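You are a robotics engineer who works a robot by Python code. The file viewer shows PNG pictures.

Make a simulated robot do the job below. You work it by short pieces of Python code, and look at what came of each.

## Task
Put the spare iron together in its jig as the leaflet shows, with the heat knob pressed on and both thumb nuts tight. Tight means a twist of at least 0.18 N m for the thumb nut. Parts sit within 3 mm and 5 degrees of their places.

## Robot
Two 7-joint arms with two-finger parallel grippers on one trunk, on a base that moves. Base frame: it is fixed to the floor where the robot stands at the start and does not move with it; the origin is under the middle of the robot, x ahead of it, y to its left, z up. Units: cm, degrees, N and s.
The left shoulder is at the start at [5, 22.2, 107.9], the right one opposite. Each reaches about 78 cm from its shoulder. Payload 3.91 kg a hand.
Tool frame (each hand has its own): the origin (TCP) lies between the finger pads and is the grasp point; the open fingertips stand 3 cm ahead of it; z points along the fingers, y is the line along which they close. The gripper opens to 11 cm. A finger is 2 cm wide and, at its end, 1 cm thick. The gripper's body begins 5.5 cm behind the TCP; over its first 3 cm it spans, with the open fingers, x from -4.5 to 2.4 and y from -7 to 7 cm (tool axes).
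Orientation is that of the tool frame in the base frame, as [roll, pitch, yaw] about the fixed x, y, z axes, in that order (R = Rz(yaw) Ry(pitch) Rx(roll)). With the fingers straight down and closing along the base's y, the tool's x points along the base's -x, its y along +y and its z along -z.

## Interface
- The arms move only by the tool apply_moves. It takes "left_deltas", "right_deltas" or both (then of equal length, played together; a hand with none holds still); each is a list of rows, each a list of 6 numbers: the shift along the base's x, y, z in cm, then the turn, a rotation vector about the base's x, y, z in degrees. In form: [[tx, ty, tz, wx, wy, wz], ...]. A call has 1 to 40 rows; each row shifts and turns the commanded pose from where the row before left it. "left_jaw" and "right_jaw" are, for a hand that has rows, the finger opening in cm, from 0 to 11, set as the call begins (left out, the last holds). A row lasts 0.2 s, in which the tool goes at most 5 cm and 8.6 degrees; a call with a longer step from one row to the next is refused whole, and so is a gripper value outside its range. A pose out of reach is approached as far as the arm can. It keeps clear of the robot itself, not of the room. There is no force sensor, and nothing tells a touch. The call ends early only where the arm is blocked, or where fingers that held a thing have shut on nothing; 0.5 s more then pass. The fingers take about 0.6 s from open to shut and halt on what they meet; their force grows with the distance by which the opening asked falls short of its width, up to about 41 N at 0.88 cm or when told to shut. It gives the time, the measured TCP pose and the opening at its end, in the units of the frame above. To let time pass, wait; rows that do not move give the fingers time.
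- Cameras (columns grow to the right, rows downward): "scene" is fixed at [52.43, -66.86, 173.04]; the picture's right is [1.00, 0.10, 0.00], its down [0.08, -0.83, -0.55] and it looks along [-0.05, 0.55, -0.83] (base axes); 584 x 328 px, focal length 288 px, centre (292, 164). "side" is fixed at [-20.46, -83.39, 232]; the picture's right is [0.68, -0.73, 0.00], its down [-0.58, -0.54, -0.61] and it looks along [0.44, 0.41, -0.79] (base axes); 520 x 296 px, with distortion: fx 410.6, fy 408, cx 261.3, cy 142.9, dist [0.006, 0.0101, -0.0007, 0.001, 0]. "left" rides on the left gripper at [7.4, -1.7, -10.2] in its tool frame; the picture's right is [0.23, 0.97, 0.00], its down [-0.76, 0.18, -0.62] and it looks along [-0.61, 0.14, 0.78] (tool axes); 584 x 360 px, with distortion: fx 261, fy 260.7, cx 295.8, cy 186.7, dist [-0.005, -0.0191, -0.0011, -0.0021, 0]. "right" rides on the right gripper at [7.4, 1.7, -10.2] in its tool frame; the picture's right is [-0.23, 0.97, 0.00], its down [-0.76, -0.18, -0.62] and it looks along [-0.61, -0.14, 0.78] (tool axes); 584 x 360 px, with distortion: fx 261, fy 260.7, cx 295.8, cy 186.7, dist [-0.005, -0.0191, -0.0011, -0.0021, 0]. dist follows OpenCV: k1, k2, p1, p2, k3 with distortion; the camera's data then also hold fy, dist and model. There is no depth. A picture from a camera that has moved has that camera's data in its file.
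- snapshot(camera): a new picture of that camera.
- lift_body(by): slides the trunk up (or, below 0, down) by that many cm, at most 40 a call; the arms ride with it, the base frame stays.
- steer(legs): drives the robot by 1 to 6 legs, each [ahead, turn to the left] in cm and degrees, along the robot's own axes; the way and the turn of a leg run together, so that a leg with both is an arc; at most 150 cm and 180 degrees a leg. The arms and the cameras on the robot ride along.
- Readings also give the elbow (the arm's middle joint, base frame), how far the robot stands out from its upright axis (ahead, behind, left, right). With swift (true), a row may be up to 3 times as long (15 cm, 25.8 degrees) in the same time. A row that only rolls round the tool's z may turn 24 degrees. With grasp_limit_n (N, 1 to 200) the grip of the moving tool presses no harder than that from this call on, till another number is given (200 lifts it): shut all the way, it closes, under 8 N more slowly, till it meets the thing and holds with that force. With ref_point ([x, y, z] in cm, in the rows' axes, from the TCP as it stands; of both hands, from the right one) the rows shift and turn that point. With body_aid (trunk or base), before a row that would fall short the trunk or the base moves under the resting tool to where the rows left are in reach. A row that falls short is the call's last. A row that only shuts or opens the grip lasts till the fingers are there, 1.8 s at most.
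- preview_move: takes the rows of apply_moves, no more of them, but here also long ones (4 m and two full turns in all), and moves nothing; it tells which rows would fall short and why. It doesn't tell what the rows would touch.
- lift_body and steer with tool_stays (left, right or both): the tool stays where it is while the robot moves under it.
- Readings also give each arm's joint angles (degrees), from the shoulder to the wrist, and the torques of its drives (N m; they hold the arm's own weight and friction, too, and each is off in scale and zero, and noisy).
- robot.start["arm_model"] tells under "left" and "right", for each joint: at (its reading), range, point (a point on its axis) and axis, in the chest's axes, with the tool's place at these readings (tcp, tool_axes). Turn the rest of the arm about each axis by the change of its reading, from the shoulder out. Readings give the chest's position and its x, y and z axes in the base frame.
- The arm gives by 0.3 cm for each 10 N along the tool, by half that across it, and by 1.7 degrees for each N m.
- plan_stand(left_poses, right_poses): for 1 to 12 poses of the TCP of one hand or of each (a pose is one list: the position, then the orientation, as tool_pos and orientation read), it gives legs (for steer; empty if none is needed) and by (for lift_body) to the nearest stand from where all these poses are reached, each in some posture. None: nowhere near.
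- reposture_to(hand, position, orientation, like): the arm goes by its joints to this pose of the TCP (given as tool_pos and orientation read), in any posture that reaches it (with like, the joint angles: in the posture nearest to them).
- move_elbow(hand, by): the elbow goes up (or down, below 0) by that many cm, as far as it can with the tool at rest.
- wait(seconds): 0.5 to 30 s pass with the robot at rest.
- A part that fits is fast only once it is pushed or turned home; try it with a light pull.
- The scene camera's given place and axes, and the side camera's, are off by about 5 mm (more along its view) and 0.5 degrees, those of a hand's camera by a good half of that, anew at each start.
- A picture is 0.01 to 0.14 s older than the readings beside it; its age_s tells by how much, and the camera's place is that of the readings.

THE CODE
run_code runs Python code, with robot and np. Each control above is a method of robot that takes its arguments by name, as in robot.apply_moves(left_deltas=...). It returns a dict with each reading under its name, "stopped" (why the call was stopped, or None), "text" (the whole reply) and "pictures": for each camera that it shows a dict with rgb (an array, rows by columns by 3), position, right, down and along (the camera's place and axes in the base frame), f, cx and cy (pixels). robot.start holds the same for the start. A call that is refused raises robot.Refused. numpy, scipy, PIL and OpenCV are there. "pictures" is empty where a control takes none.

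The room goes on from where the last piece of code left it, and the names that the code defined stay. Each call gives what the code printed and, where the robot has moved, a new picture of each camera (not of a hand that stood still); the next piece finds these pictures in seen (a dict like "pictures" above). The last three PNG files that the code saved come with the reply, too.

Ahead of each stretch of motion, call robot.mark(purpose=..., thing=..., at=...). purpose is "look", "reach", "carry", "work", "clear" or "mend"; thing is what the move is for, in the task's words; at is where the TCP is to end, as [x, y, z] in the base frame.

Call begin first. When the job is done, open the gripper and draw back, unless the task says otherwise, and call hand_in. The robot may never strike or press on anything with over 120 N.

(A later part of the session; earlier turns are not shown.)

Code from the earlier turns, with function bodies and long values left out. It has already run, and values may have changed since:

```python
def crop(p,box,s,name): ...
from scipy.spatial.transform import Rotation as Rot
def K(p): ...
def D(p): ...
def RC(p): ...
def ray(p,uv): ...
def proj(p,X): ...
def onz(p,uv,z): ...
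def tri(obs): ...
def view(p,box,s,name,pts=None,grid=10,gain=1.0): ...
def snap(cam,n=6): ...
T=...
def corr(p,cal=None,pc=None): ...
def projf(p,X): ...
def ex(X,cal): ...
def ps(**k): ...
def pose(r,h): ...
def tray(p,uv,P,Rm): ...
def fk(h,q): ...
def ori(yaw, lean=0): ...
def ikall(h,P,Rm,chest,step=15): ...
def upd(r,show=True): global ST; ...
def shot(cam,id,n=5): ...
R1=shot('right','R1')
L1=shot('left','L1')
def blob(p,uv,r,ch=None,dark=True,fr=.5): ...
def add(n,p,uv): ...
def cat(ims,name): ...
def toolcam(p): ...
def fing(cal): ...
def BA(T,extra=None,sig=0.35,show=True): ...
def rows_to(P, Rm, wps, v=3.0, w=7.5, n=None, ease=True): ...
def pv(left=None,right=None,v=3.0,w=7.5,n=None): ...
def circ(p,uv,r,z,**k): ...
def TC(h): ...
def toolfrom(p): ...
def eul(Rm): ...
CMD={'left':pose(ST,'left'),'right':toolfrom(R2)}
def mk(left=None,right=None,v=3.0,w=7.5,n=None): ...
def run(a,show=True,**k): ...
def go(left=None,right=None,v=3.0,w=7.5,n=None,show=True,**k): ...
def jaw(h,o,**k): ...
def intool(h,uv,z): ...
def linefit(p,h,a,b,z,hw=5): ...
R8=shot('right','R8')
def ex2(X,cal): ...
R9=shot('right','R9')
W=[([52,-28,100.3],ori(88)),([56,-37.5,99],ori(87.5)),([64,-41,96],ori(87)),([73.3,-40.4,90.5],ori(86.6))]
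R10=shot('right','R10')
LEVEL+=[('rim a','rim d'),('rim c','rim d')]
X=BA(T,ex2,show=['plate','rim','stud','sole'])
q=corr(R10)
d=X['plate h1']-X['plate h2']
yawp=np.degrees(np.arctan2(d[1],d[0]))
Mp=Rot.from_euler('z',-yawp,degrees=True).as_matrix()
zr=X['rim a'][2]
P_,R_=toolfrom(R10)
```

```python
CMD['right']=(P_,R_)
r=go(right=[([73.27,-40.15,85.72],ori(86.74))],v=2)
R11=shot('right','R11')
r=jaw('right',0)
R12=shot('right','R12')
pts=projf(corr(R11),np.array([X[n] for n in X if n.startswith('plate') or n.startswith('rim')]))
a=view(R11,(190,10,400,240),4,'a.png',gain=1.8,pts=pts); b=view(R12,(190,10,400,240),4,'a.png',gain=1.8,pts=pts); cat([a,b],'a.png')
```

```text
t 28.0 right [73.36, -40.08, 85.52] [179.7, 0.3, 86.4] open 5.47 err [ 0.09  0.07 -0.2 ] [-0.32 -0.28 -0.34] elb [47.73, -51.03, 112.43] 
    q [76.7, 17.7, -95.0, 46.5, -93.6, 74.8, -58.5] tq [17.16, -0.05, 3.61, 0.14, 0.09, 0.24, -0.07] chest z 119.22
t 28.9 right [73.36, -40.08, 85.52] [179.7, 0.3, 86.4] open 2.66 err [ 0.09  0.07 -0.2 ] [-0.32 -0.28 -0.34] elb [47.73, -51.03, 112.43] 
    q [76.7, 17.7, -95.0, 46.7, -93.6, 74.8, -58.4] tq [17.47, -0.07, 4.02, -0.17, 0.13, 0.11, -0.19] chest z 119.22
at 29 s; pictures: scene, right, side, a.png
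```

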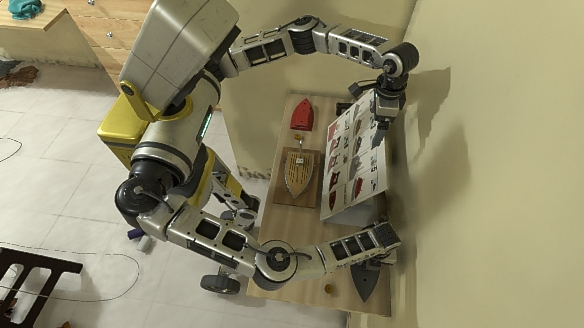

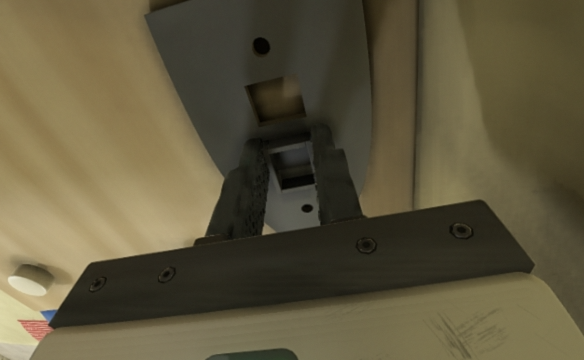

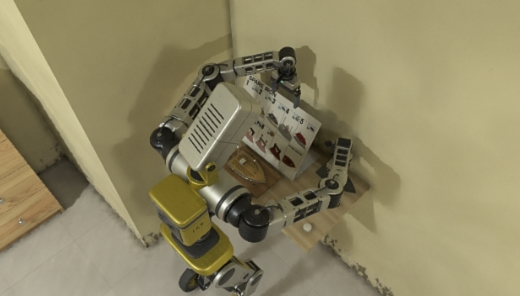

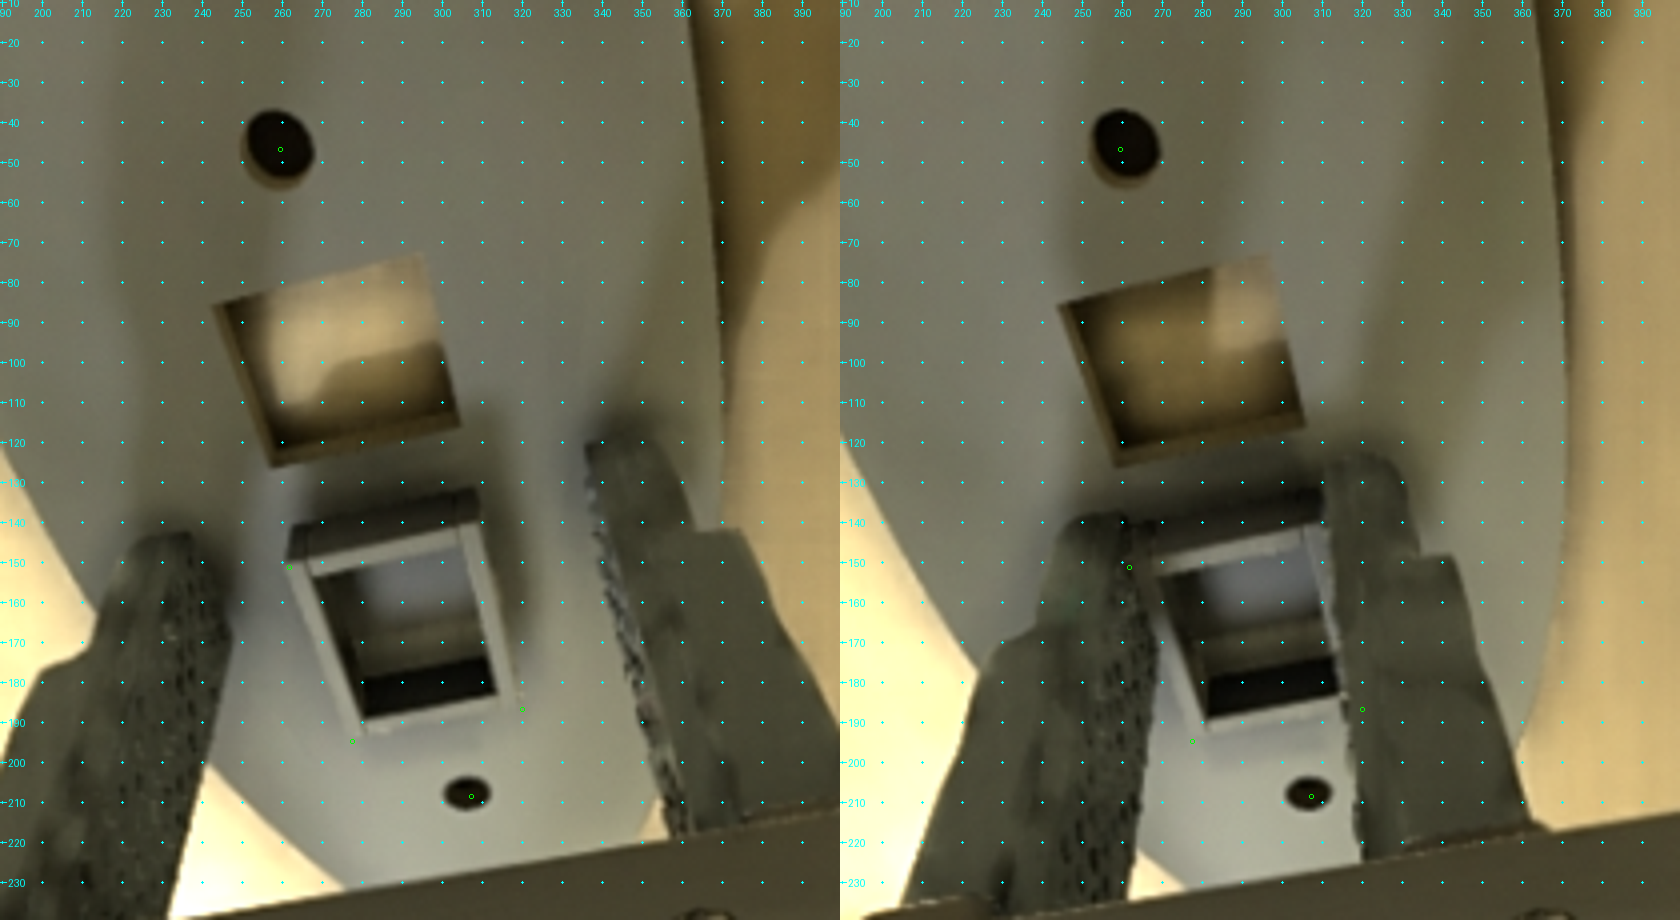

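```python
add('plate h1',R11,(258.9,46.6)); add('plate h2',R11,blob(R11,(306.3,207.6),10))
robot.mark(purpose='carry',thing='pressure plate',at=[49.96,-9.27,88])
W=[([73.1,-40.3,88.5],ori(86.74)),([62,-41,95.5],ori(87)),([54.5,-37.5,99.5],ori(87.5)),([51,-28,100.8],ori(87.9)),([49.96,-11,100.5],ori(87.9)),([49.96,-9.27,99.3],ori(87.9))]
pv(right=W,v=3.2)
r=go(right=W,v=3.2)
R13=shot('right','R13')
pts=projf(corr(R13),np.array([X['stud2 top'],X['stud1 top']]))
a=view(R12,(190,10,400,240),4,'a.png',gain=1.8); b=view(R13,(190,10,400,240),4,'a.png',gain=1.5,pts=pts); cat([a,b],'a.png')
a=view(R13,(240,25,280,65),18,'b.png',gain=1.5,grid=5,pts=pts); b=view(R13,(287,185,327,225),18,'b.png',gain=1.5,grid=5,pts=pts); cat([a,b],'b.png')
```

```text
19 rows: every row is in reach
t 33.2 right [49.95, -9.06, 99.09] [179.8, 0.3, 87.6] open 2.66 err [-0.01  0.21 -0.21] [-0.31 -0.19 -0.3 ] elb [49.24, -38.41, 119.45] 
    q [91.9, -8.1, -93.0, 86.8, -88.2, 87.2, 5.1] tq [14.98, 0.48, 7.73, -0.23, 0.05, 0.05, -0.1] chest z 118.62
at 33 s; pictures: scene, right, side, a.png, b.png
```

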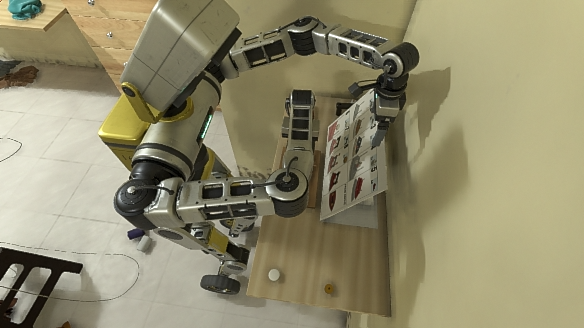

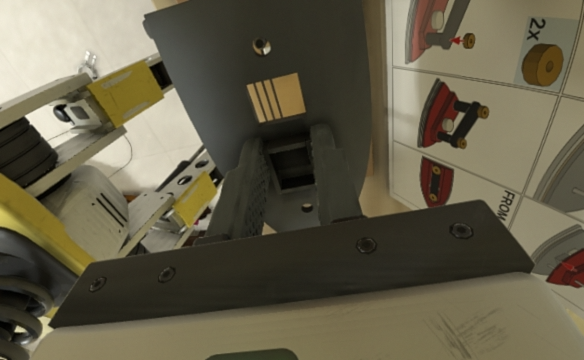

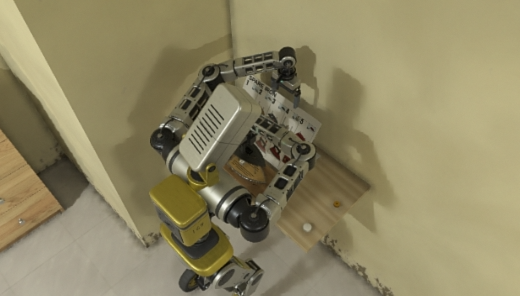

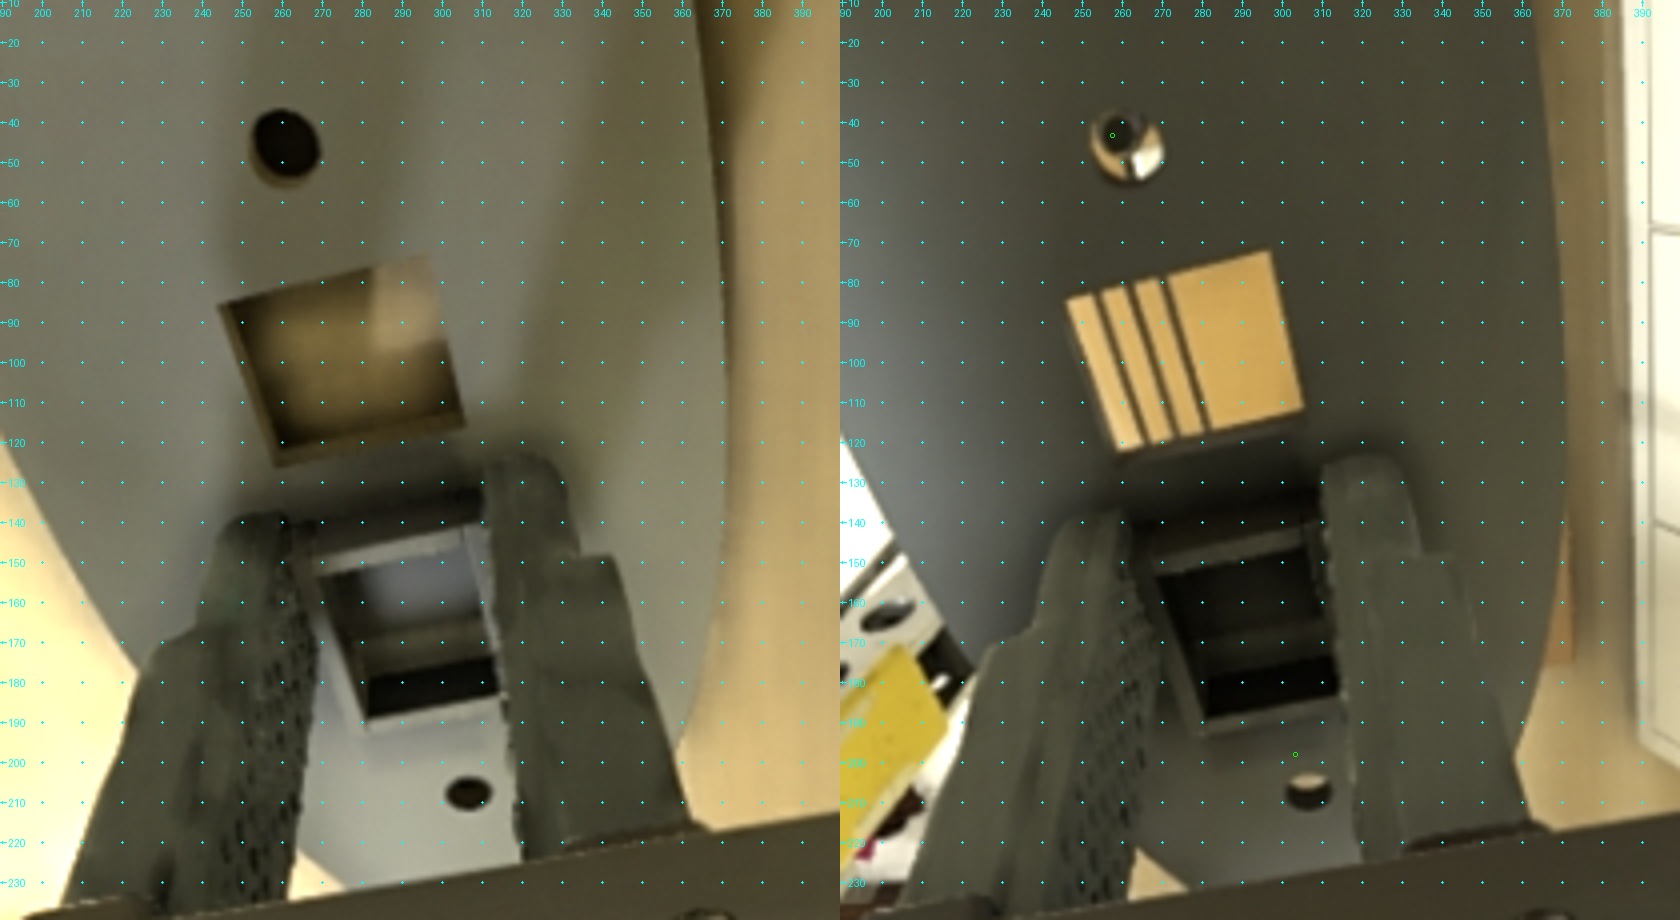

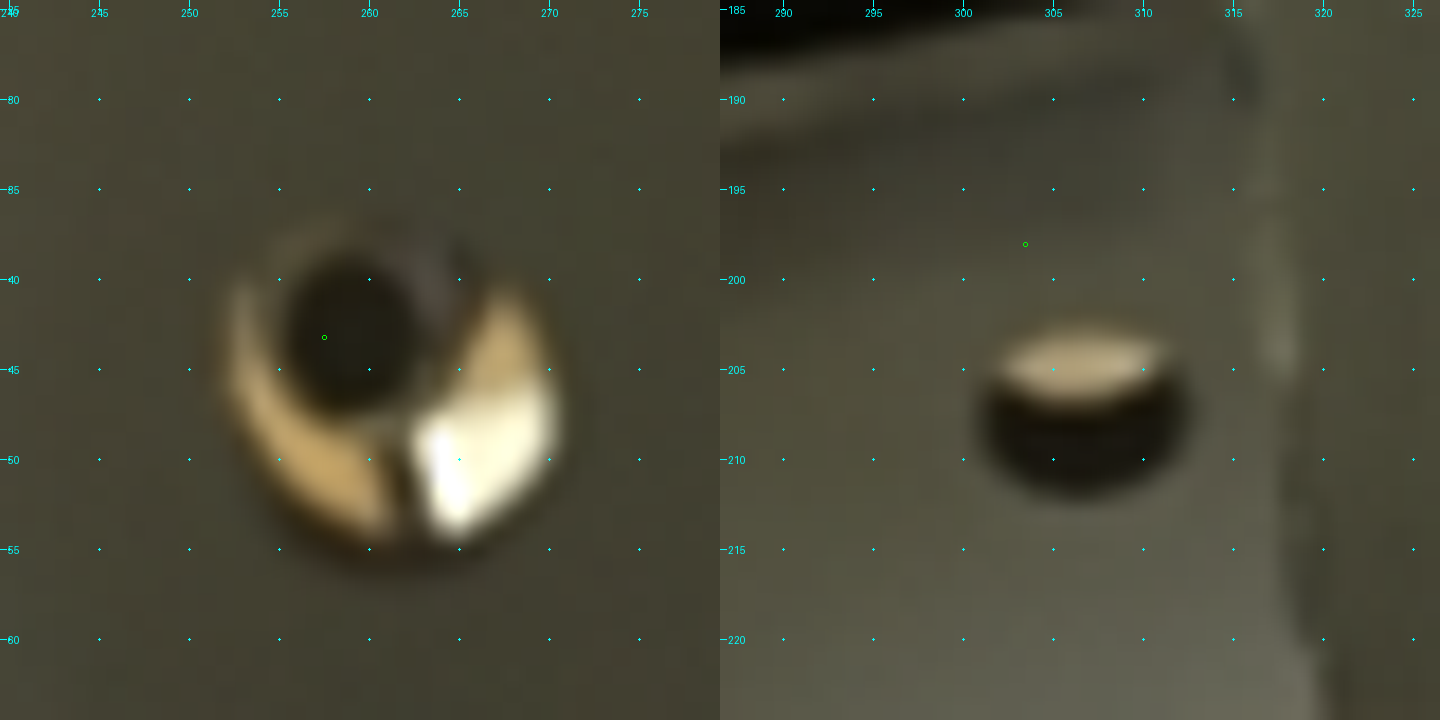

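```python
add('stud2 top',R13,(259,43.2))
X=BA(T,ex2,show=['plate h','stud1 top','stud2 top'])
P11,Rm11=toolfrom(R11); z1=(Rm11.T@(X['plate h1']-P11)); z2=(Rm11.T@(X['plate h2']-P11)); print(z1,z2,eul(Rm11))
H1=intool('right',(260.9,46.7),z1[2]); H2=intool('right',(306.7,207.6),z2[2]); print(H1,H2)
P_,R_=toolfrom(R13); print(P_,eul(R_))
print('rear',X['stud2 top']-(P_+R_@H1),'front',X['stud1 top']-(P_+R_@H2))
```

```text
scene [ 0.41 -0.63  0.41  0.12  0.27 -0.27] [0.3  0.26 0.15 0.14 0.17 0.11]
side [-0.25 -0.35 -0.1   0.38  0.16 -0.11] [0.42 0.47 0.31 0.15 0.13 0.1 ]
left [0.05 0.02 0.13 0.14 0.17 0.06] [0.06 0.07 0.09 0.16 0.13 0.09]
right [ 0.29 -0.05  0.04 -0.19  0.33  0.09] [0.04 0.05 0.07 0.09 0.09 0.08]
R10 [-0.04 -0.03  0.02  0.04 -0.03 -0.  ]
R11 [ 0.03  0.02 -0.02 -0.01  0.02 -0.01]
left0 [-0.03  0.02 -0.01 -0.   -0.02 -0.06]
stud2 top [50.16 -3.88 94.88] +- [0.04 0.04 0.08] res [0.1, 0.2, 0.2, 0.0, 0.1, 0.1]
plate h1 [ 73.58 -34.76  82.54] +- [0.05 0.04 0.11] res [0.3, 0.2, 0.4, 0.1, 0.1]
plate h2 [ 72.97 -45.11  82.55] +- [0.05 0.06 0.1 ] res [0.2, 0.5, 0.2, 0.2, 0.2, 0.2]
stud1 top0 [ 49.77 -14.27  94.47] +- [0.05 0.05 0.1 ] res [0.5, 0.6, 0.2]
stud1 top [ 49.78 -14.26  94.86] +- [0.04 0.05 0.08] res [0.1, 0.2]
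[ 5.30560809 -0.07467882  3.02533072] [-5.05746573e+00  4.29141081e-03  3.08377250e+00] [179.9    0.37  86.22]
[5.27959078 0.01409589 3.02533072] [-5.02677208  0.02535376  3.0837725 ]
[50.11347265 -9.12829275 99.05788839] [179.81   0.37  87.46]
rear [-0.21322282 -0.00161482 -1.11669901] front [-0.14672928 -0.08457842 -1.14636952]
at 33 s; pictures: none, as the robot has not moved
```

```python
def rel(h,d,yaw=0):
    P,Rm=CMD[h]; return (P+np.array(d,float),Rot.from_euler('z',yaw,degrees=True).as_matrix()@Rm)
r=go(right=[rel('right',[-.18,-.04,-.1],.35),rel('right',[-.18,-.04,-1.6],.35)],v=.45)
R14=shot('right','R14')
pts=projf(corr(R14),np.array([X['stud2 top'],X['stud1 top']]))
a=view(R13,(190,10,400,240),4,'a.png',gain=1.5); b=view(R14,(190,10,400,240),4,'a.png',gain=1.5,pts=pts); cat([a,b],'a.png')
```

```text
t 34.5 right [49.8, -9.2, 97.38] [179.7, 0.2, 88.1] open 2.66 err [ 0.02  0.11 -0.32] [-0.21 -0.29 -0.15] elb [49.41, -38.06, 118.74] 
    q [90.5, -7.9, -94.5, 87.4, -89.5, 85.8, 5.1] tq [14.49, -0.29, 7.56, -0.09, -0.01, 0.02, -0.06] chest z 118.62
at 35 s; pictures: scene, right, side, a.png
```

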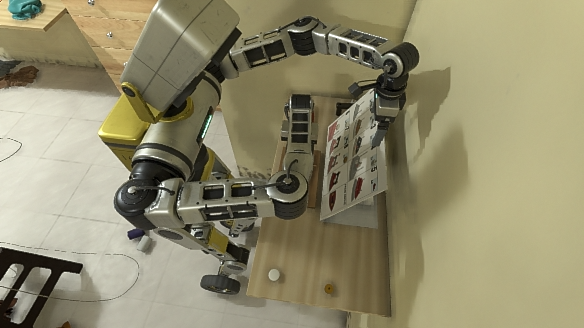

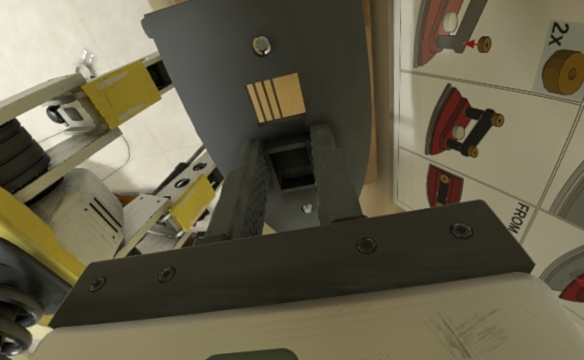

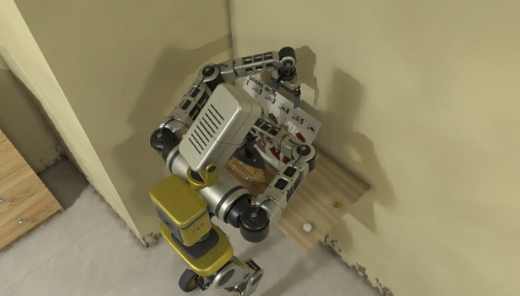

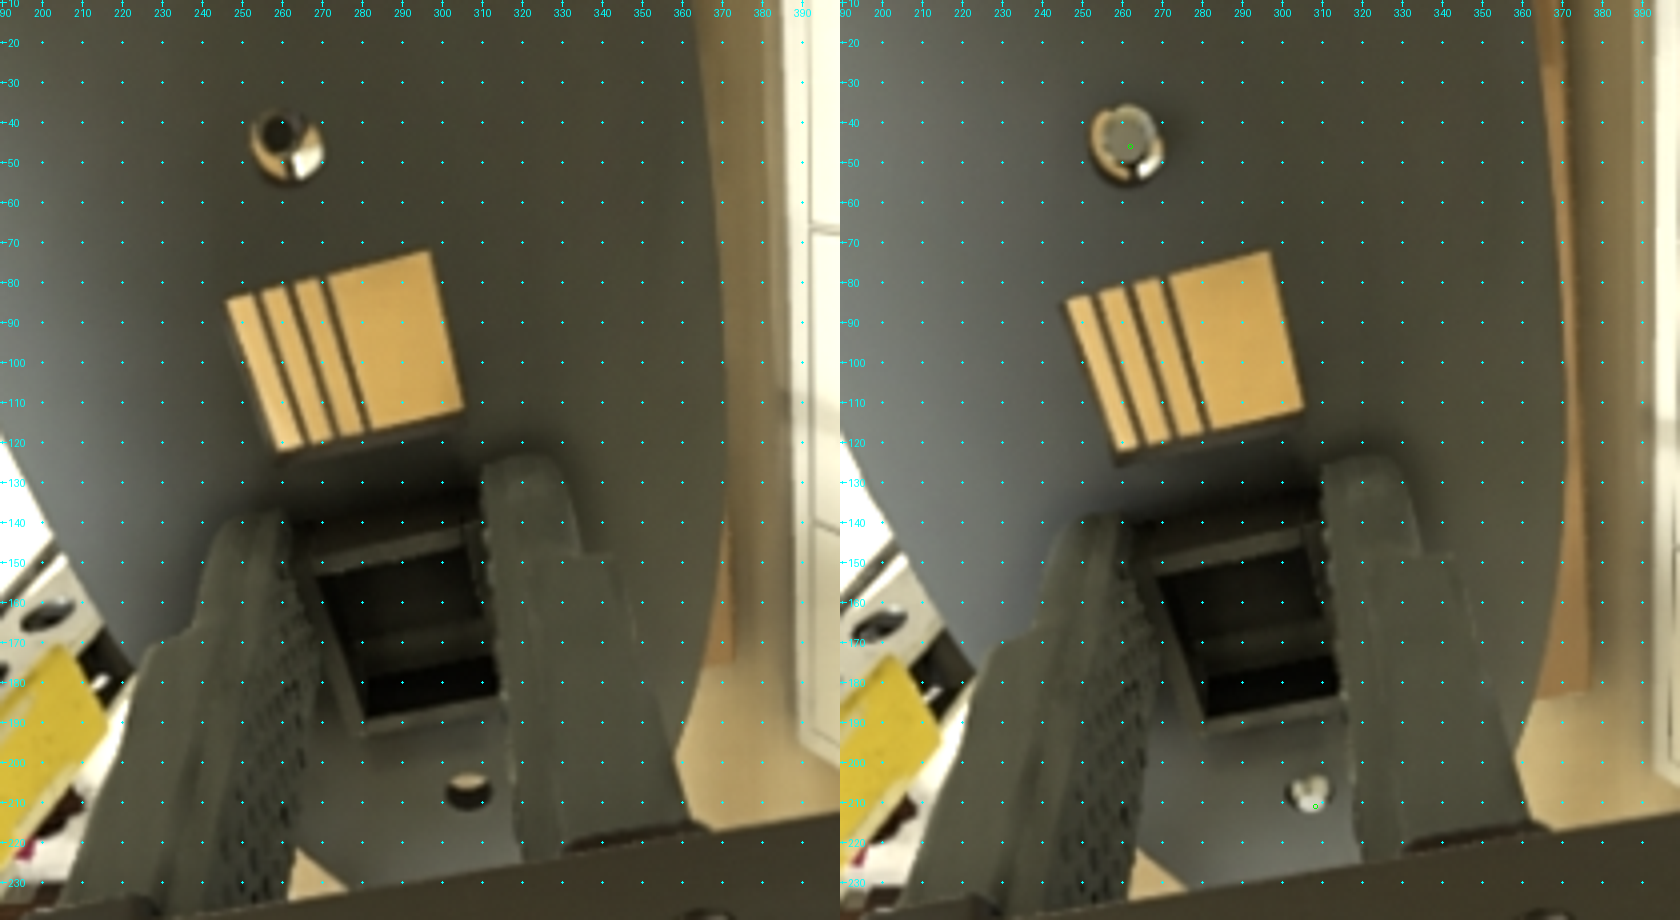

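```python
r=go(right=[rel('right',[0,.07,-7.3])],v=1.6)
R15=shot('right','R15')
view(R15,(190,10,400,240),5,'a.png',gain=1.5)
```

```text
t 36.1 right [49.93, -9.11, 90.1] [179.7, 0.2, 88.1] open 2.66 err [ 0.15  0.13 -0.3 ] [-0.21 -0.29 -0.15] elb [49.16, -37.37, 115.18] 
    q [83.5, -8.9, -101.6, 84.6, -95.7, 79.1, 4.5] tq [14.48, -1.74, 7.3, 0.47, 0.04, 0.09, -0.12] chest z 118.61
at 36 s; pictures: scene, right, side, a.png
```

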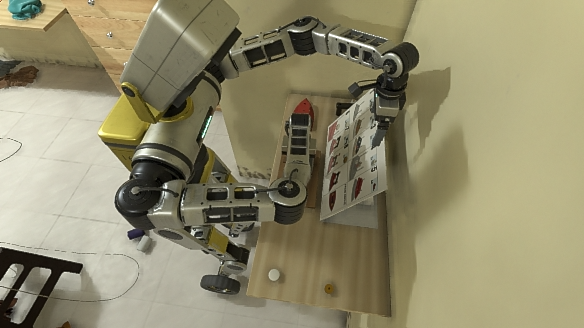

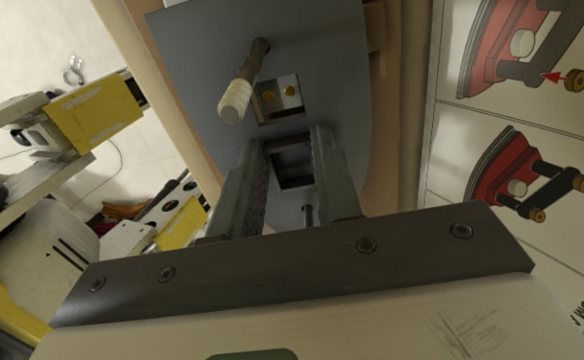

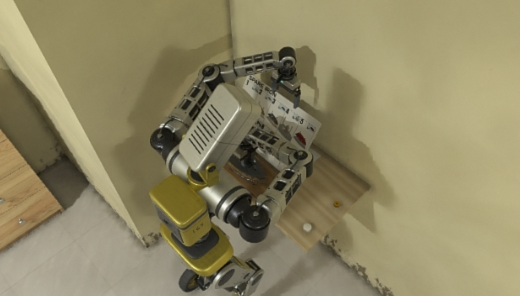

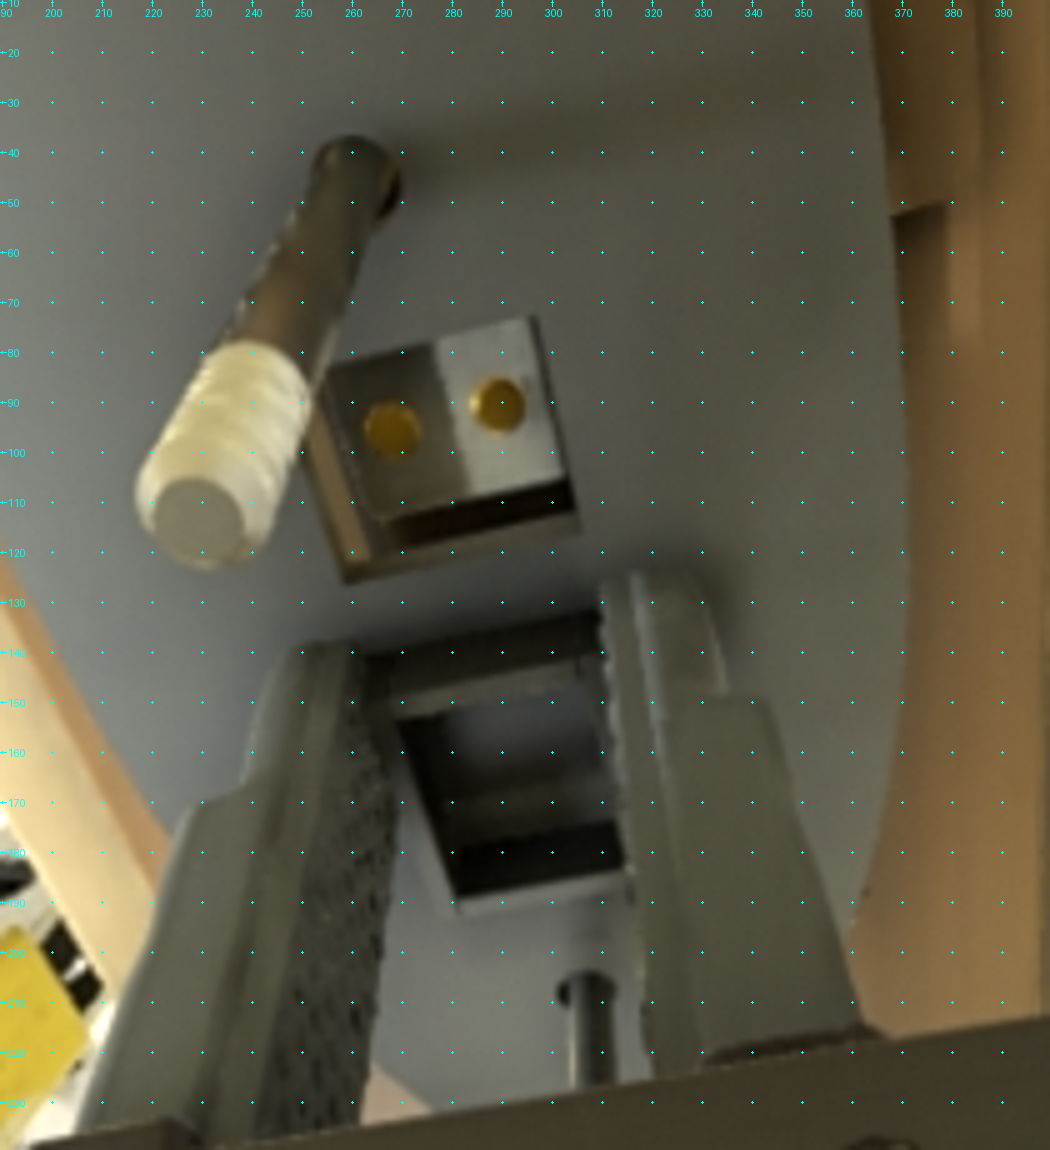

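```python
add('stud2 top',R15,(229.2,114.3))
c=intool('right',(278.5,93),3.85); w=np.mean([intool('right',uv,3.04) for uv in [(243.6,85.5),(297,72),(306,116),(258.2,126.5)]],0); print(c,w)
d=CMD['right'][1]@np.r_[(c-w)[:2],0]; d=np.clip(d,-.12,.12); print(d)
r=go(right=[rel('right',[d[0],d[1],-.1]),rel('right',[d[0],d[1],-2.45])],v=.6)
R16=shot('right','R16')
view(R16,(130,0,400,240),5,'a.png',gain=1.5)
```

```text
[2.81747847 0.12002798 3.85      ] [2.70287521e+00 2.52530048e-03 3.04000000e+00]
[1.20000000e-01 1.10961455e-01 6.43723006e-18]
t 37.5 right [49.98, -9.07, 89.78] [179.8, -0.9, 88.0] open 2.66 err [0.08 0.06 1.83] [ 0.89 -0.23 -0.25] elb [48.97, -37.54, 114.52] 
    q [82.5, -8.8, -101.8, 83.6, -96.3, 77.8, 3.5] tq [1.49, -1.21, -4.17, -0.67, -0.61, -1.18, -0.09] chest z 118.72
at 38 s; pictures: scene, right, side, a.png
```

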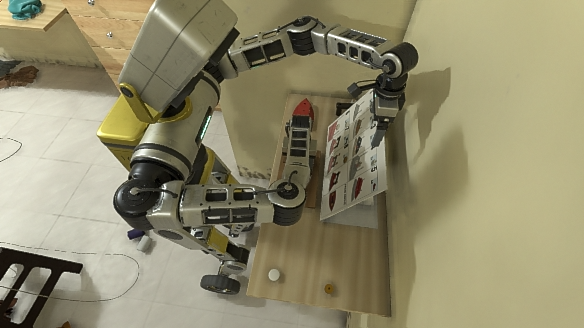

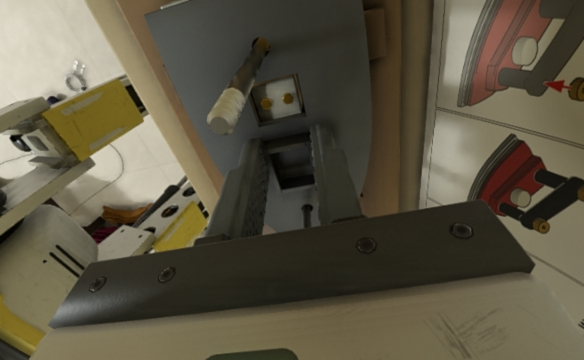

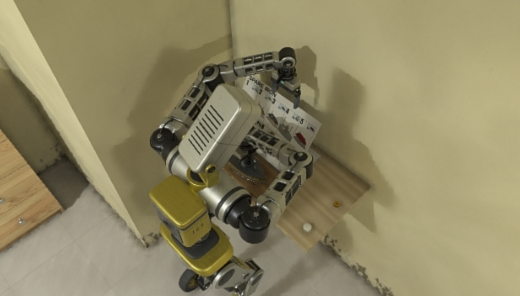

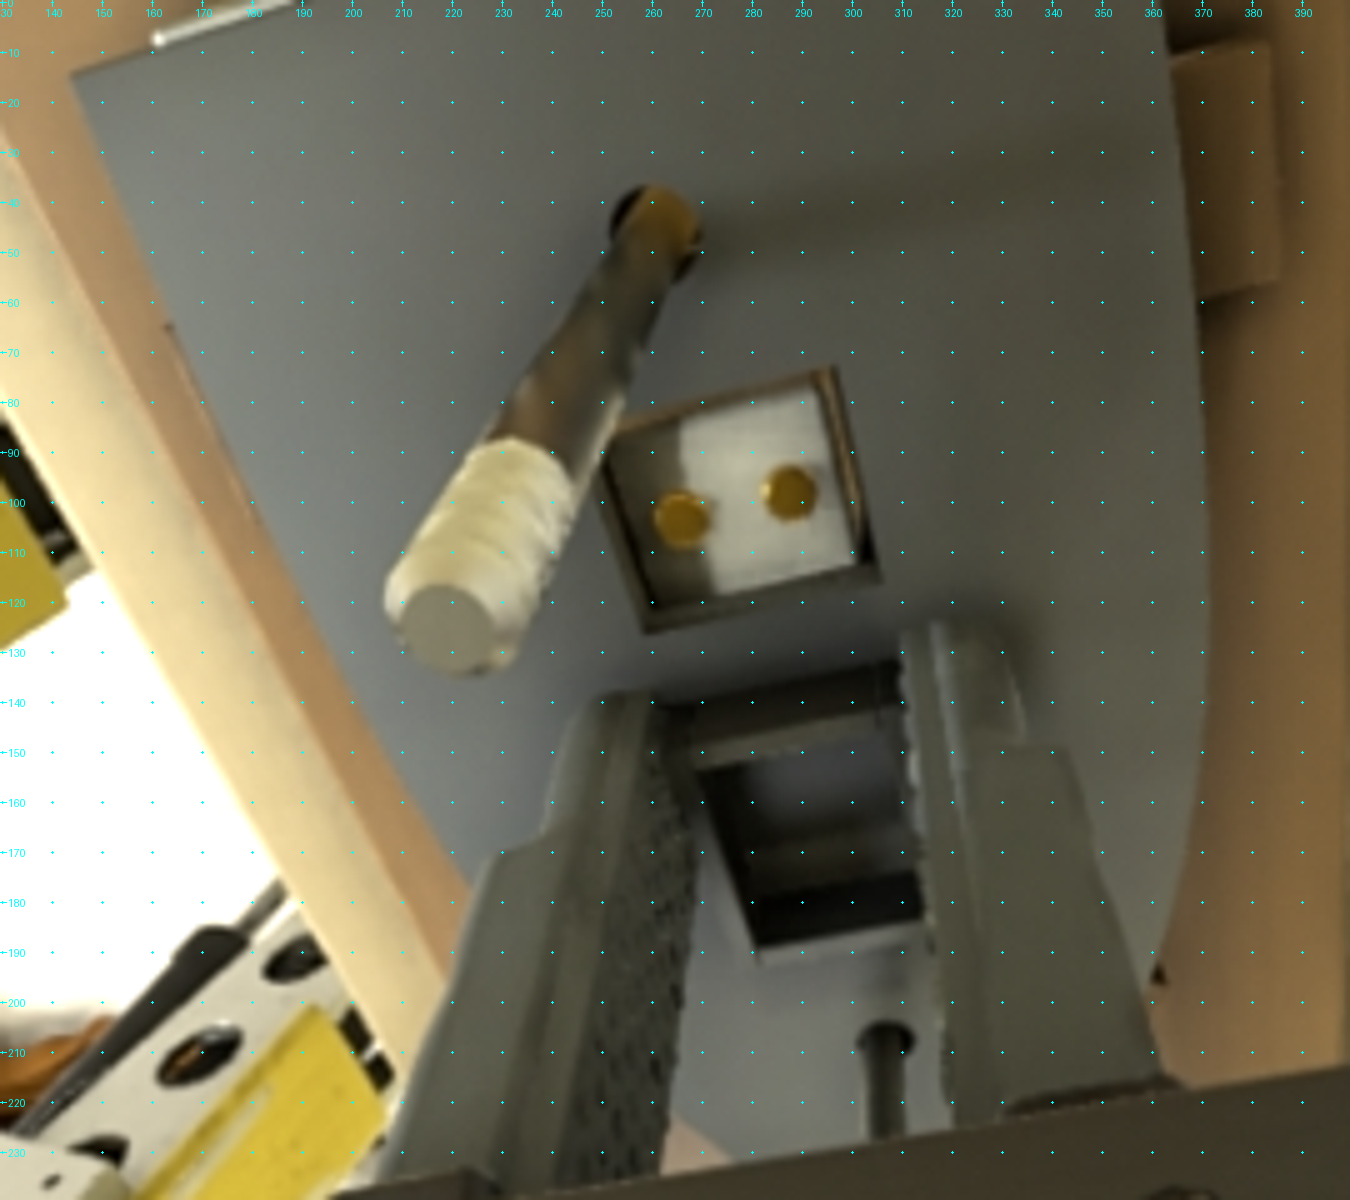

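```python
print('win top',[intool('right',uv,3.04).round(2) for uv in [(243.6,85.5),(296.5,72.5),(306,116),(258,126.5)]])
for z in (3.45,3.55): print('win bot',[intool('right',uv,z).round(2) for uv in [(259.3,122),(305.3,111.5)]])
for z in (3.4,3.5):
    print('block',[intool('right',uv,z).round(2) for uv in [(292,76.5),(300.5,112.5),(250.5,89.5),(260.5,120)]],'screws',intool('right',(276.6,100.8),z-.1).round(2))
print('before',[intool('right',uv,4.0).round(2) for uv in [(302.5,104.5),(264.5,113.8)]],intool('right',(278.5,93),3.9).round(2))
view(R16,(235,60,315,135),14,'a.png',gain=1.8,grid=5)
```

```text
win top [array([ 3.82, -1.35,  3.04]), array([3.83, 1.33, 3.04]), array([1.57, 1.33, 3.04]), array([ 1.57, -1.34,  3.04])]
win bot [array([ 1.64, -1.29,  3.45]), array([1.65, 1.32, 3.45])]
win bot [array([ 1.59, -1.32,  3.55]), array([1.61, 1.32, 3.55])]
block [array([3.6 , 1.05, 3.4 ]), array([1.68, 1.06, 3.4 ]), array([ 3.46, -1.16,  3.4 ]), array([ 1.75, -1.18,  3.4 ])] screws [ 2.63 -0.01  3.3 ]
block [array([3.57, 1.04, 3.5 ]), array([1.64, 1.05, 3.5 ]), array([ 3.43, -1.19,  3.5 ]), array([ 1.71, -1.2 ,  3.5 ])] screws [ 2.59 -0.02  3.4 ]
before [array([1.86, 1.23, 4.  ]), array([ 1.81, -0.98,  4.  ])] [2.8  0.11 3.9 ]
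at 38 s; pictures: a.png
```

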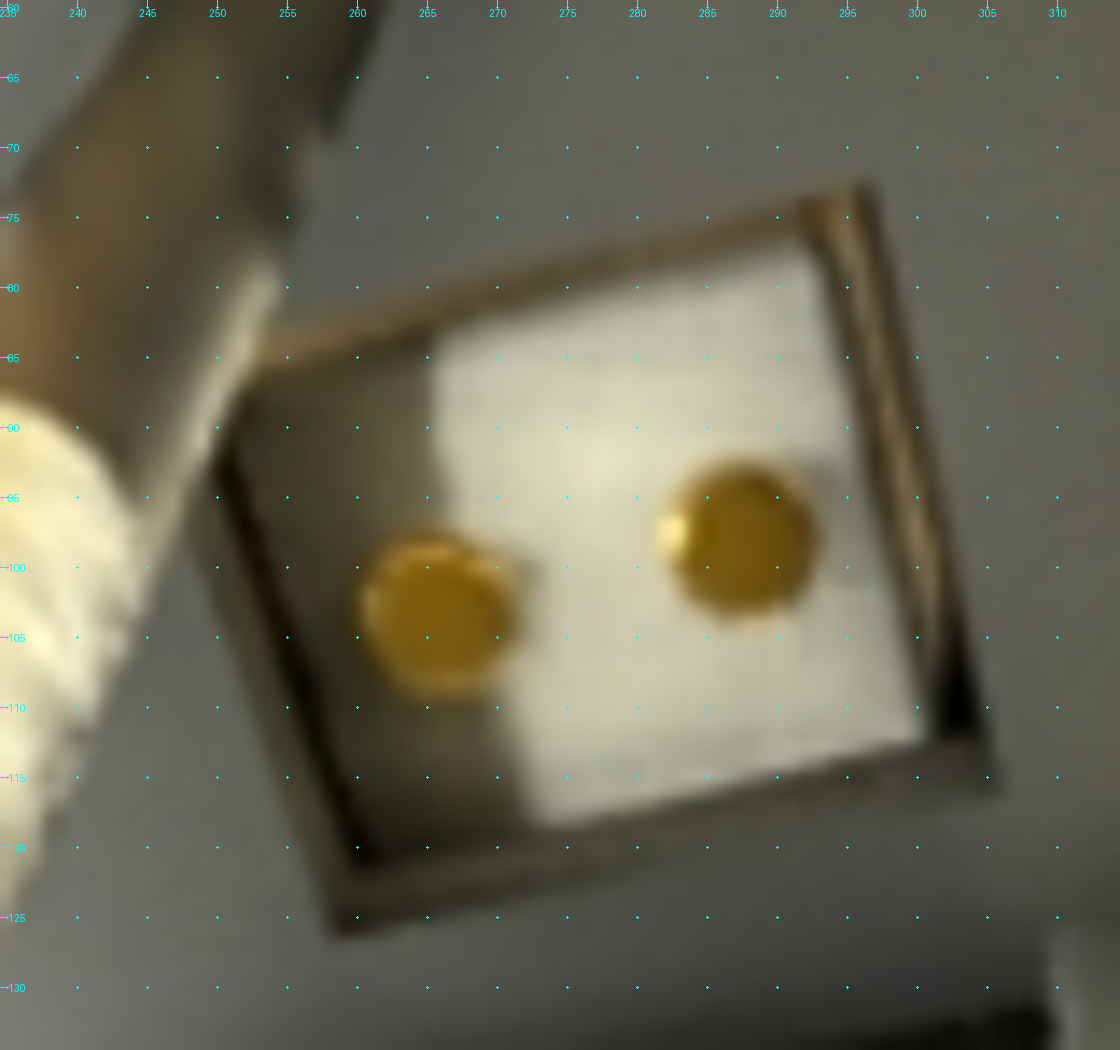

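```python
robot.mark(purpose='mend',thing='pressure plate',at=[49.96,-9.2,90])
r=go(right=[rel('right',[0,0,2.0]),rel('right',[-.04,-.09,2.3])],v=1.0)
R17=shot('right','R17')
view(R17,(235,60,315,135),14,'a.png',gain=1.8,grid=5)
a=blob(R17,(267,99),10,ch=[-1,0,1.5]); b=blob(R17,(288.5,94),10,ch=[-1,0,1.5]); print(a,b,[intool('right',np.mean([a,b],0),z).round(2) for z in (3.4,3.6,3.8)])
```

```text
t 38.8 right [49.82, -9.19, 90.14] [179.8, 0.4, 88.0] open 2.66 err [-0.04  0.03 -0.11] [-0.41 -0.19 -0.25] elb [48.89, -37.29, 115.01] 
    q [83.4, -9.2, -101.7, 84.2, -95.7, 79.1, 4.4] tq [15.02, -1.19, 7.47, 0.71, 0.06, 0.08, -0.08] chest z 118.67
(np.float64(268.26), np.float64(98.61)) (np.float64(289.67), np.float64(93.56)) [array([2.8 , 0.16, 3.4 ]), array([2.74, 0.13, 3.6 ]), array([2.67, 0.11, 3.8 ])]
at 39 s; pictures: scene, right, side, a.png
```

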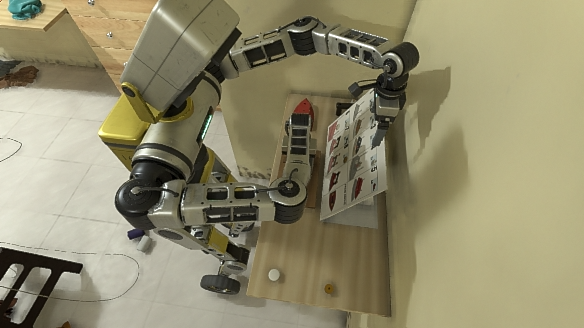

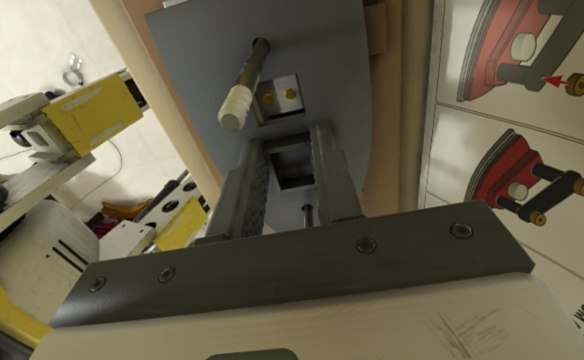

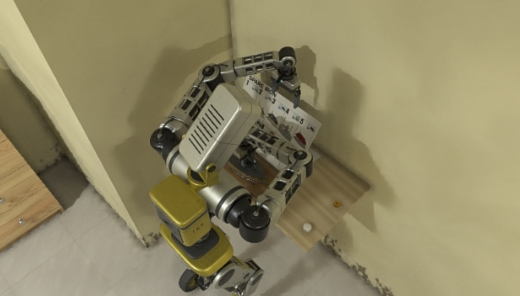

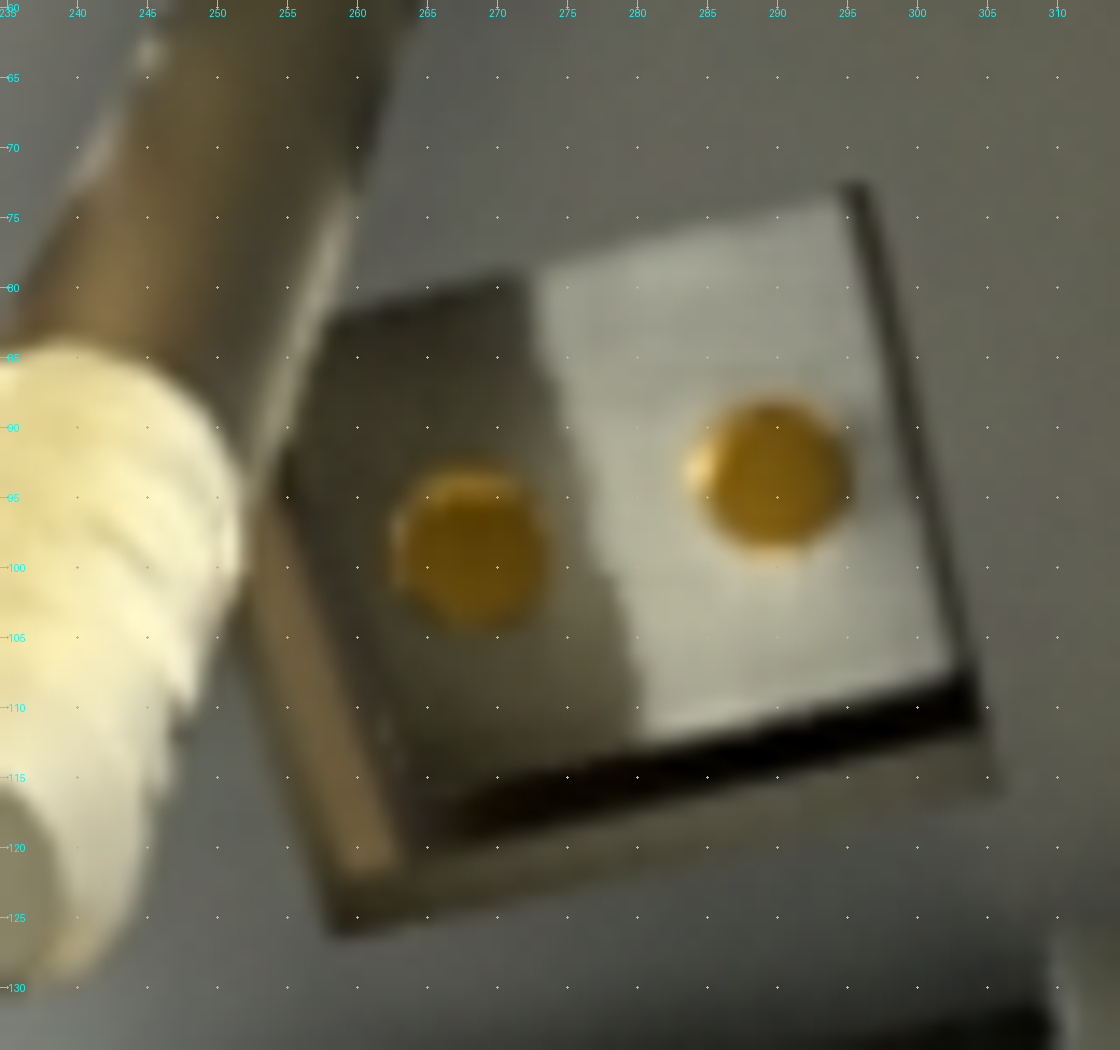

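```python
robot.mark(purpose='carry',thing='pressure plate',at=[49.96,-9.2,87.9])
r=go(right=[rel('right',[.05,-.01,-.8])],v=.4)
if r['right_joint torques'][2]>5.8:
    r=go(right=[rel('right',[0,0,-1.35])],v=.6)
R18=shot('right','R18')
view(R18,(130,0,400,240),5,'a.png',gain=1.5)
```

```text
t 39.9 right [49.91, -9.11, 89.12] [179.8, 0.4, 88.0] open 2.66 err [ 0.    0.12 -0.33] [-0.41 -0.19 -0.25] elb [49.0, -37.38, 114.68] 
    q [82.4, -9.5, -102.5, 83.4, -96.4, 78.3, 4.2] tq [14.3, -1.69, 7.1, 0.71, 0.0, 0.06, -0.09] chest z 118.69
t 41.0 right [49.98, -9.19, 87.88] [179.8, 0.4, 88.0] open 2.66 err [ 0.07  0.04 -0.22] [-0.41 -0.19 -0.25] elb [48.76, -37.35, 113.8] 
    q [81.1, -9.6, -103.7, 82.4, -97.5, 77.1, 3.8] tq [14.45, -2.13, 7.07, 0.58, 0.09, 0.13, -0.12] chest z 118.69
at 41 s; pictures: scene, right, side, a.png
```

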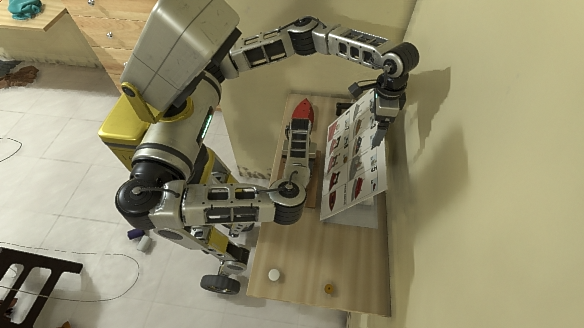

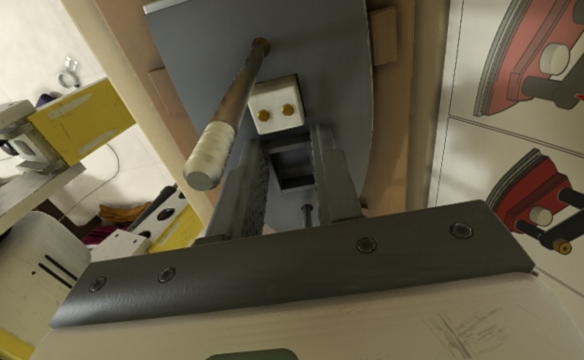

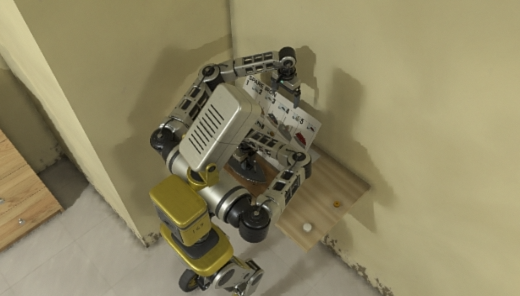

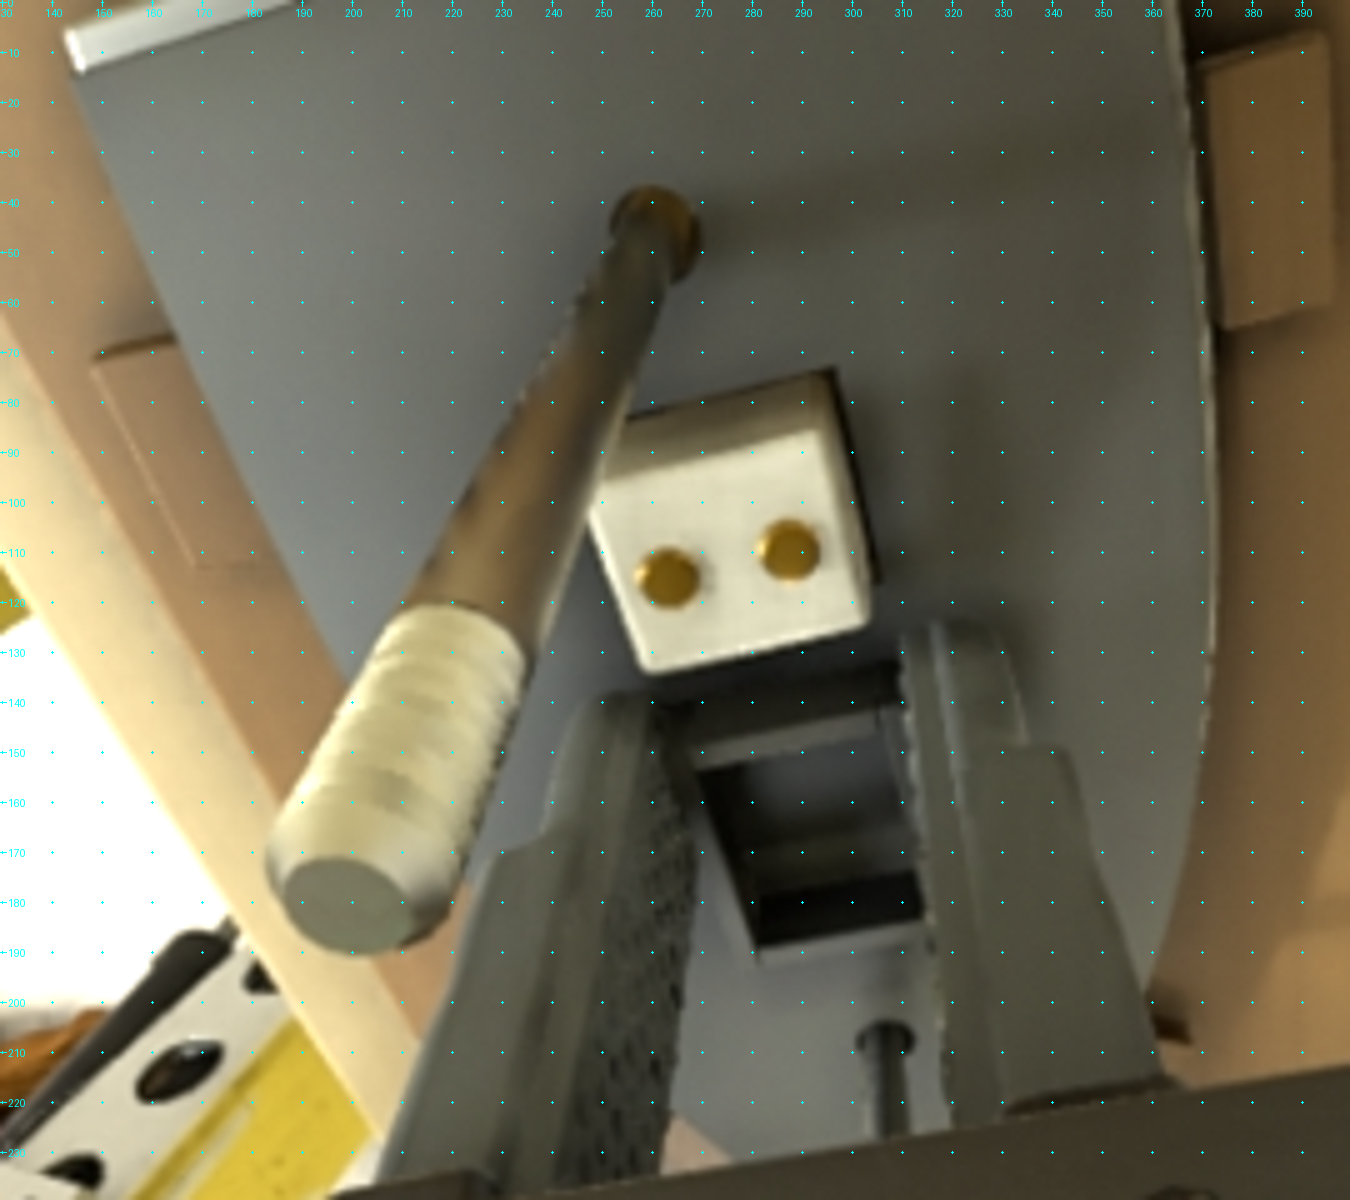

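```python
add('stud2 top',R18,(199.2,180.8)); add('sole cA',R18,(142,5.7))
r=go(right=[rel('right',[0,0,-.35])],v=.6)
robot.mark(purpose='clear',thing='pressure plate',at=[50,-9.2,100.3])
r=jaw('right',6.5)
r=go(right=[([49.95,-9.2,100.3],None)],v=3.5)
R19=shot('right','R19')
view(R19,(190,0,400,220),5,'a.png',gain=1.4,pts=projf(corr(R19),np.array([X['stud2 top'],X['stud1 top'],X['sole tip']])))
```

```text
t 41.5 right [49.91, -9.25, 87.91] [-180.0, 0.5, 88.1] open 2.66 err [ 0.   -0.02  0.16] [-0.5   0.02 -0.15] elb [48.76, -37.35, 113.8] 
    q [81.1, -9.7, -103.8, 82.3, -97.3, 77.2, 3.7] tq [12.19, -0.81, 5.21, 1.17, 0.06, 0.1, -0.02] chest z 118.7
t 42.0 right [49.94, -9.25, 87.91] [180.0, 0.3, 88.1] open 6.47 err [ 0.03 -0.02  0.16] [-0.3   0.01 -0.15] elb [48.76, -37.35, 113.8] 
    q [81.0, -9.7, -103.7, 82.2, -97.3, 77.2, 3.5] tq [10.93, -1.19, 3.86, 1.05, 0.15, -0.19, -0.04] chest z 118.7
t 43.4 right [50.0, -9.15, 100.11] [-179.9, 0.5, 88.0] open 6.48 err [ 0.05  0.05 -0.19] [-0.5   0.12 -0.25] elb [48.86, -37.97, 120.02] 
    q [93.0, -8.0, -91.9, 86.9, -86.9, 88.3, 4.5] tq [13.29, 0.23, 5.83, -0.46, 0.05, 0.07, -0.12] chest z 118.68
at 43 s; pictures: scene, right, side, a.png
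```

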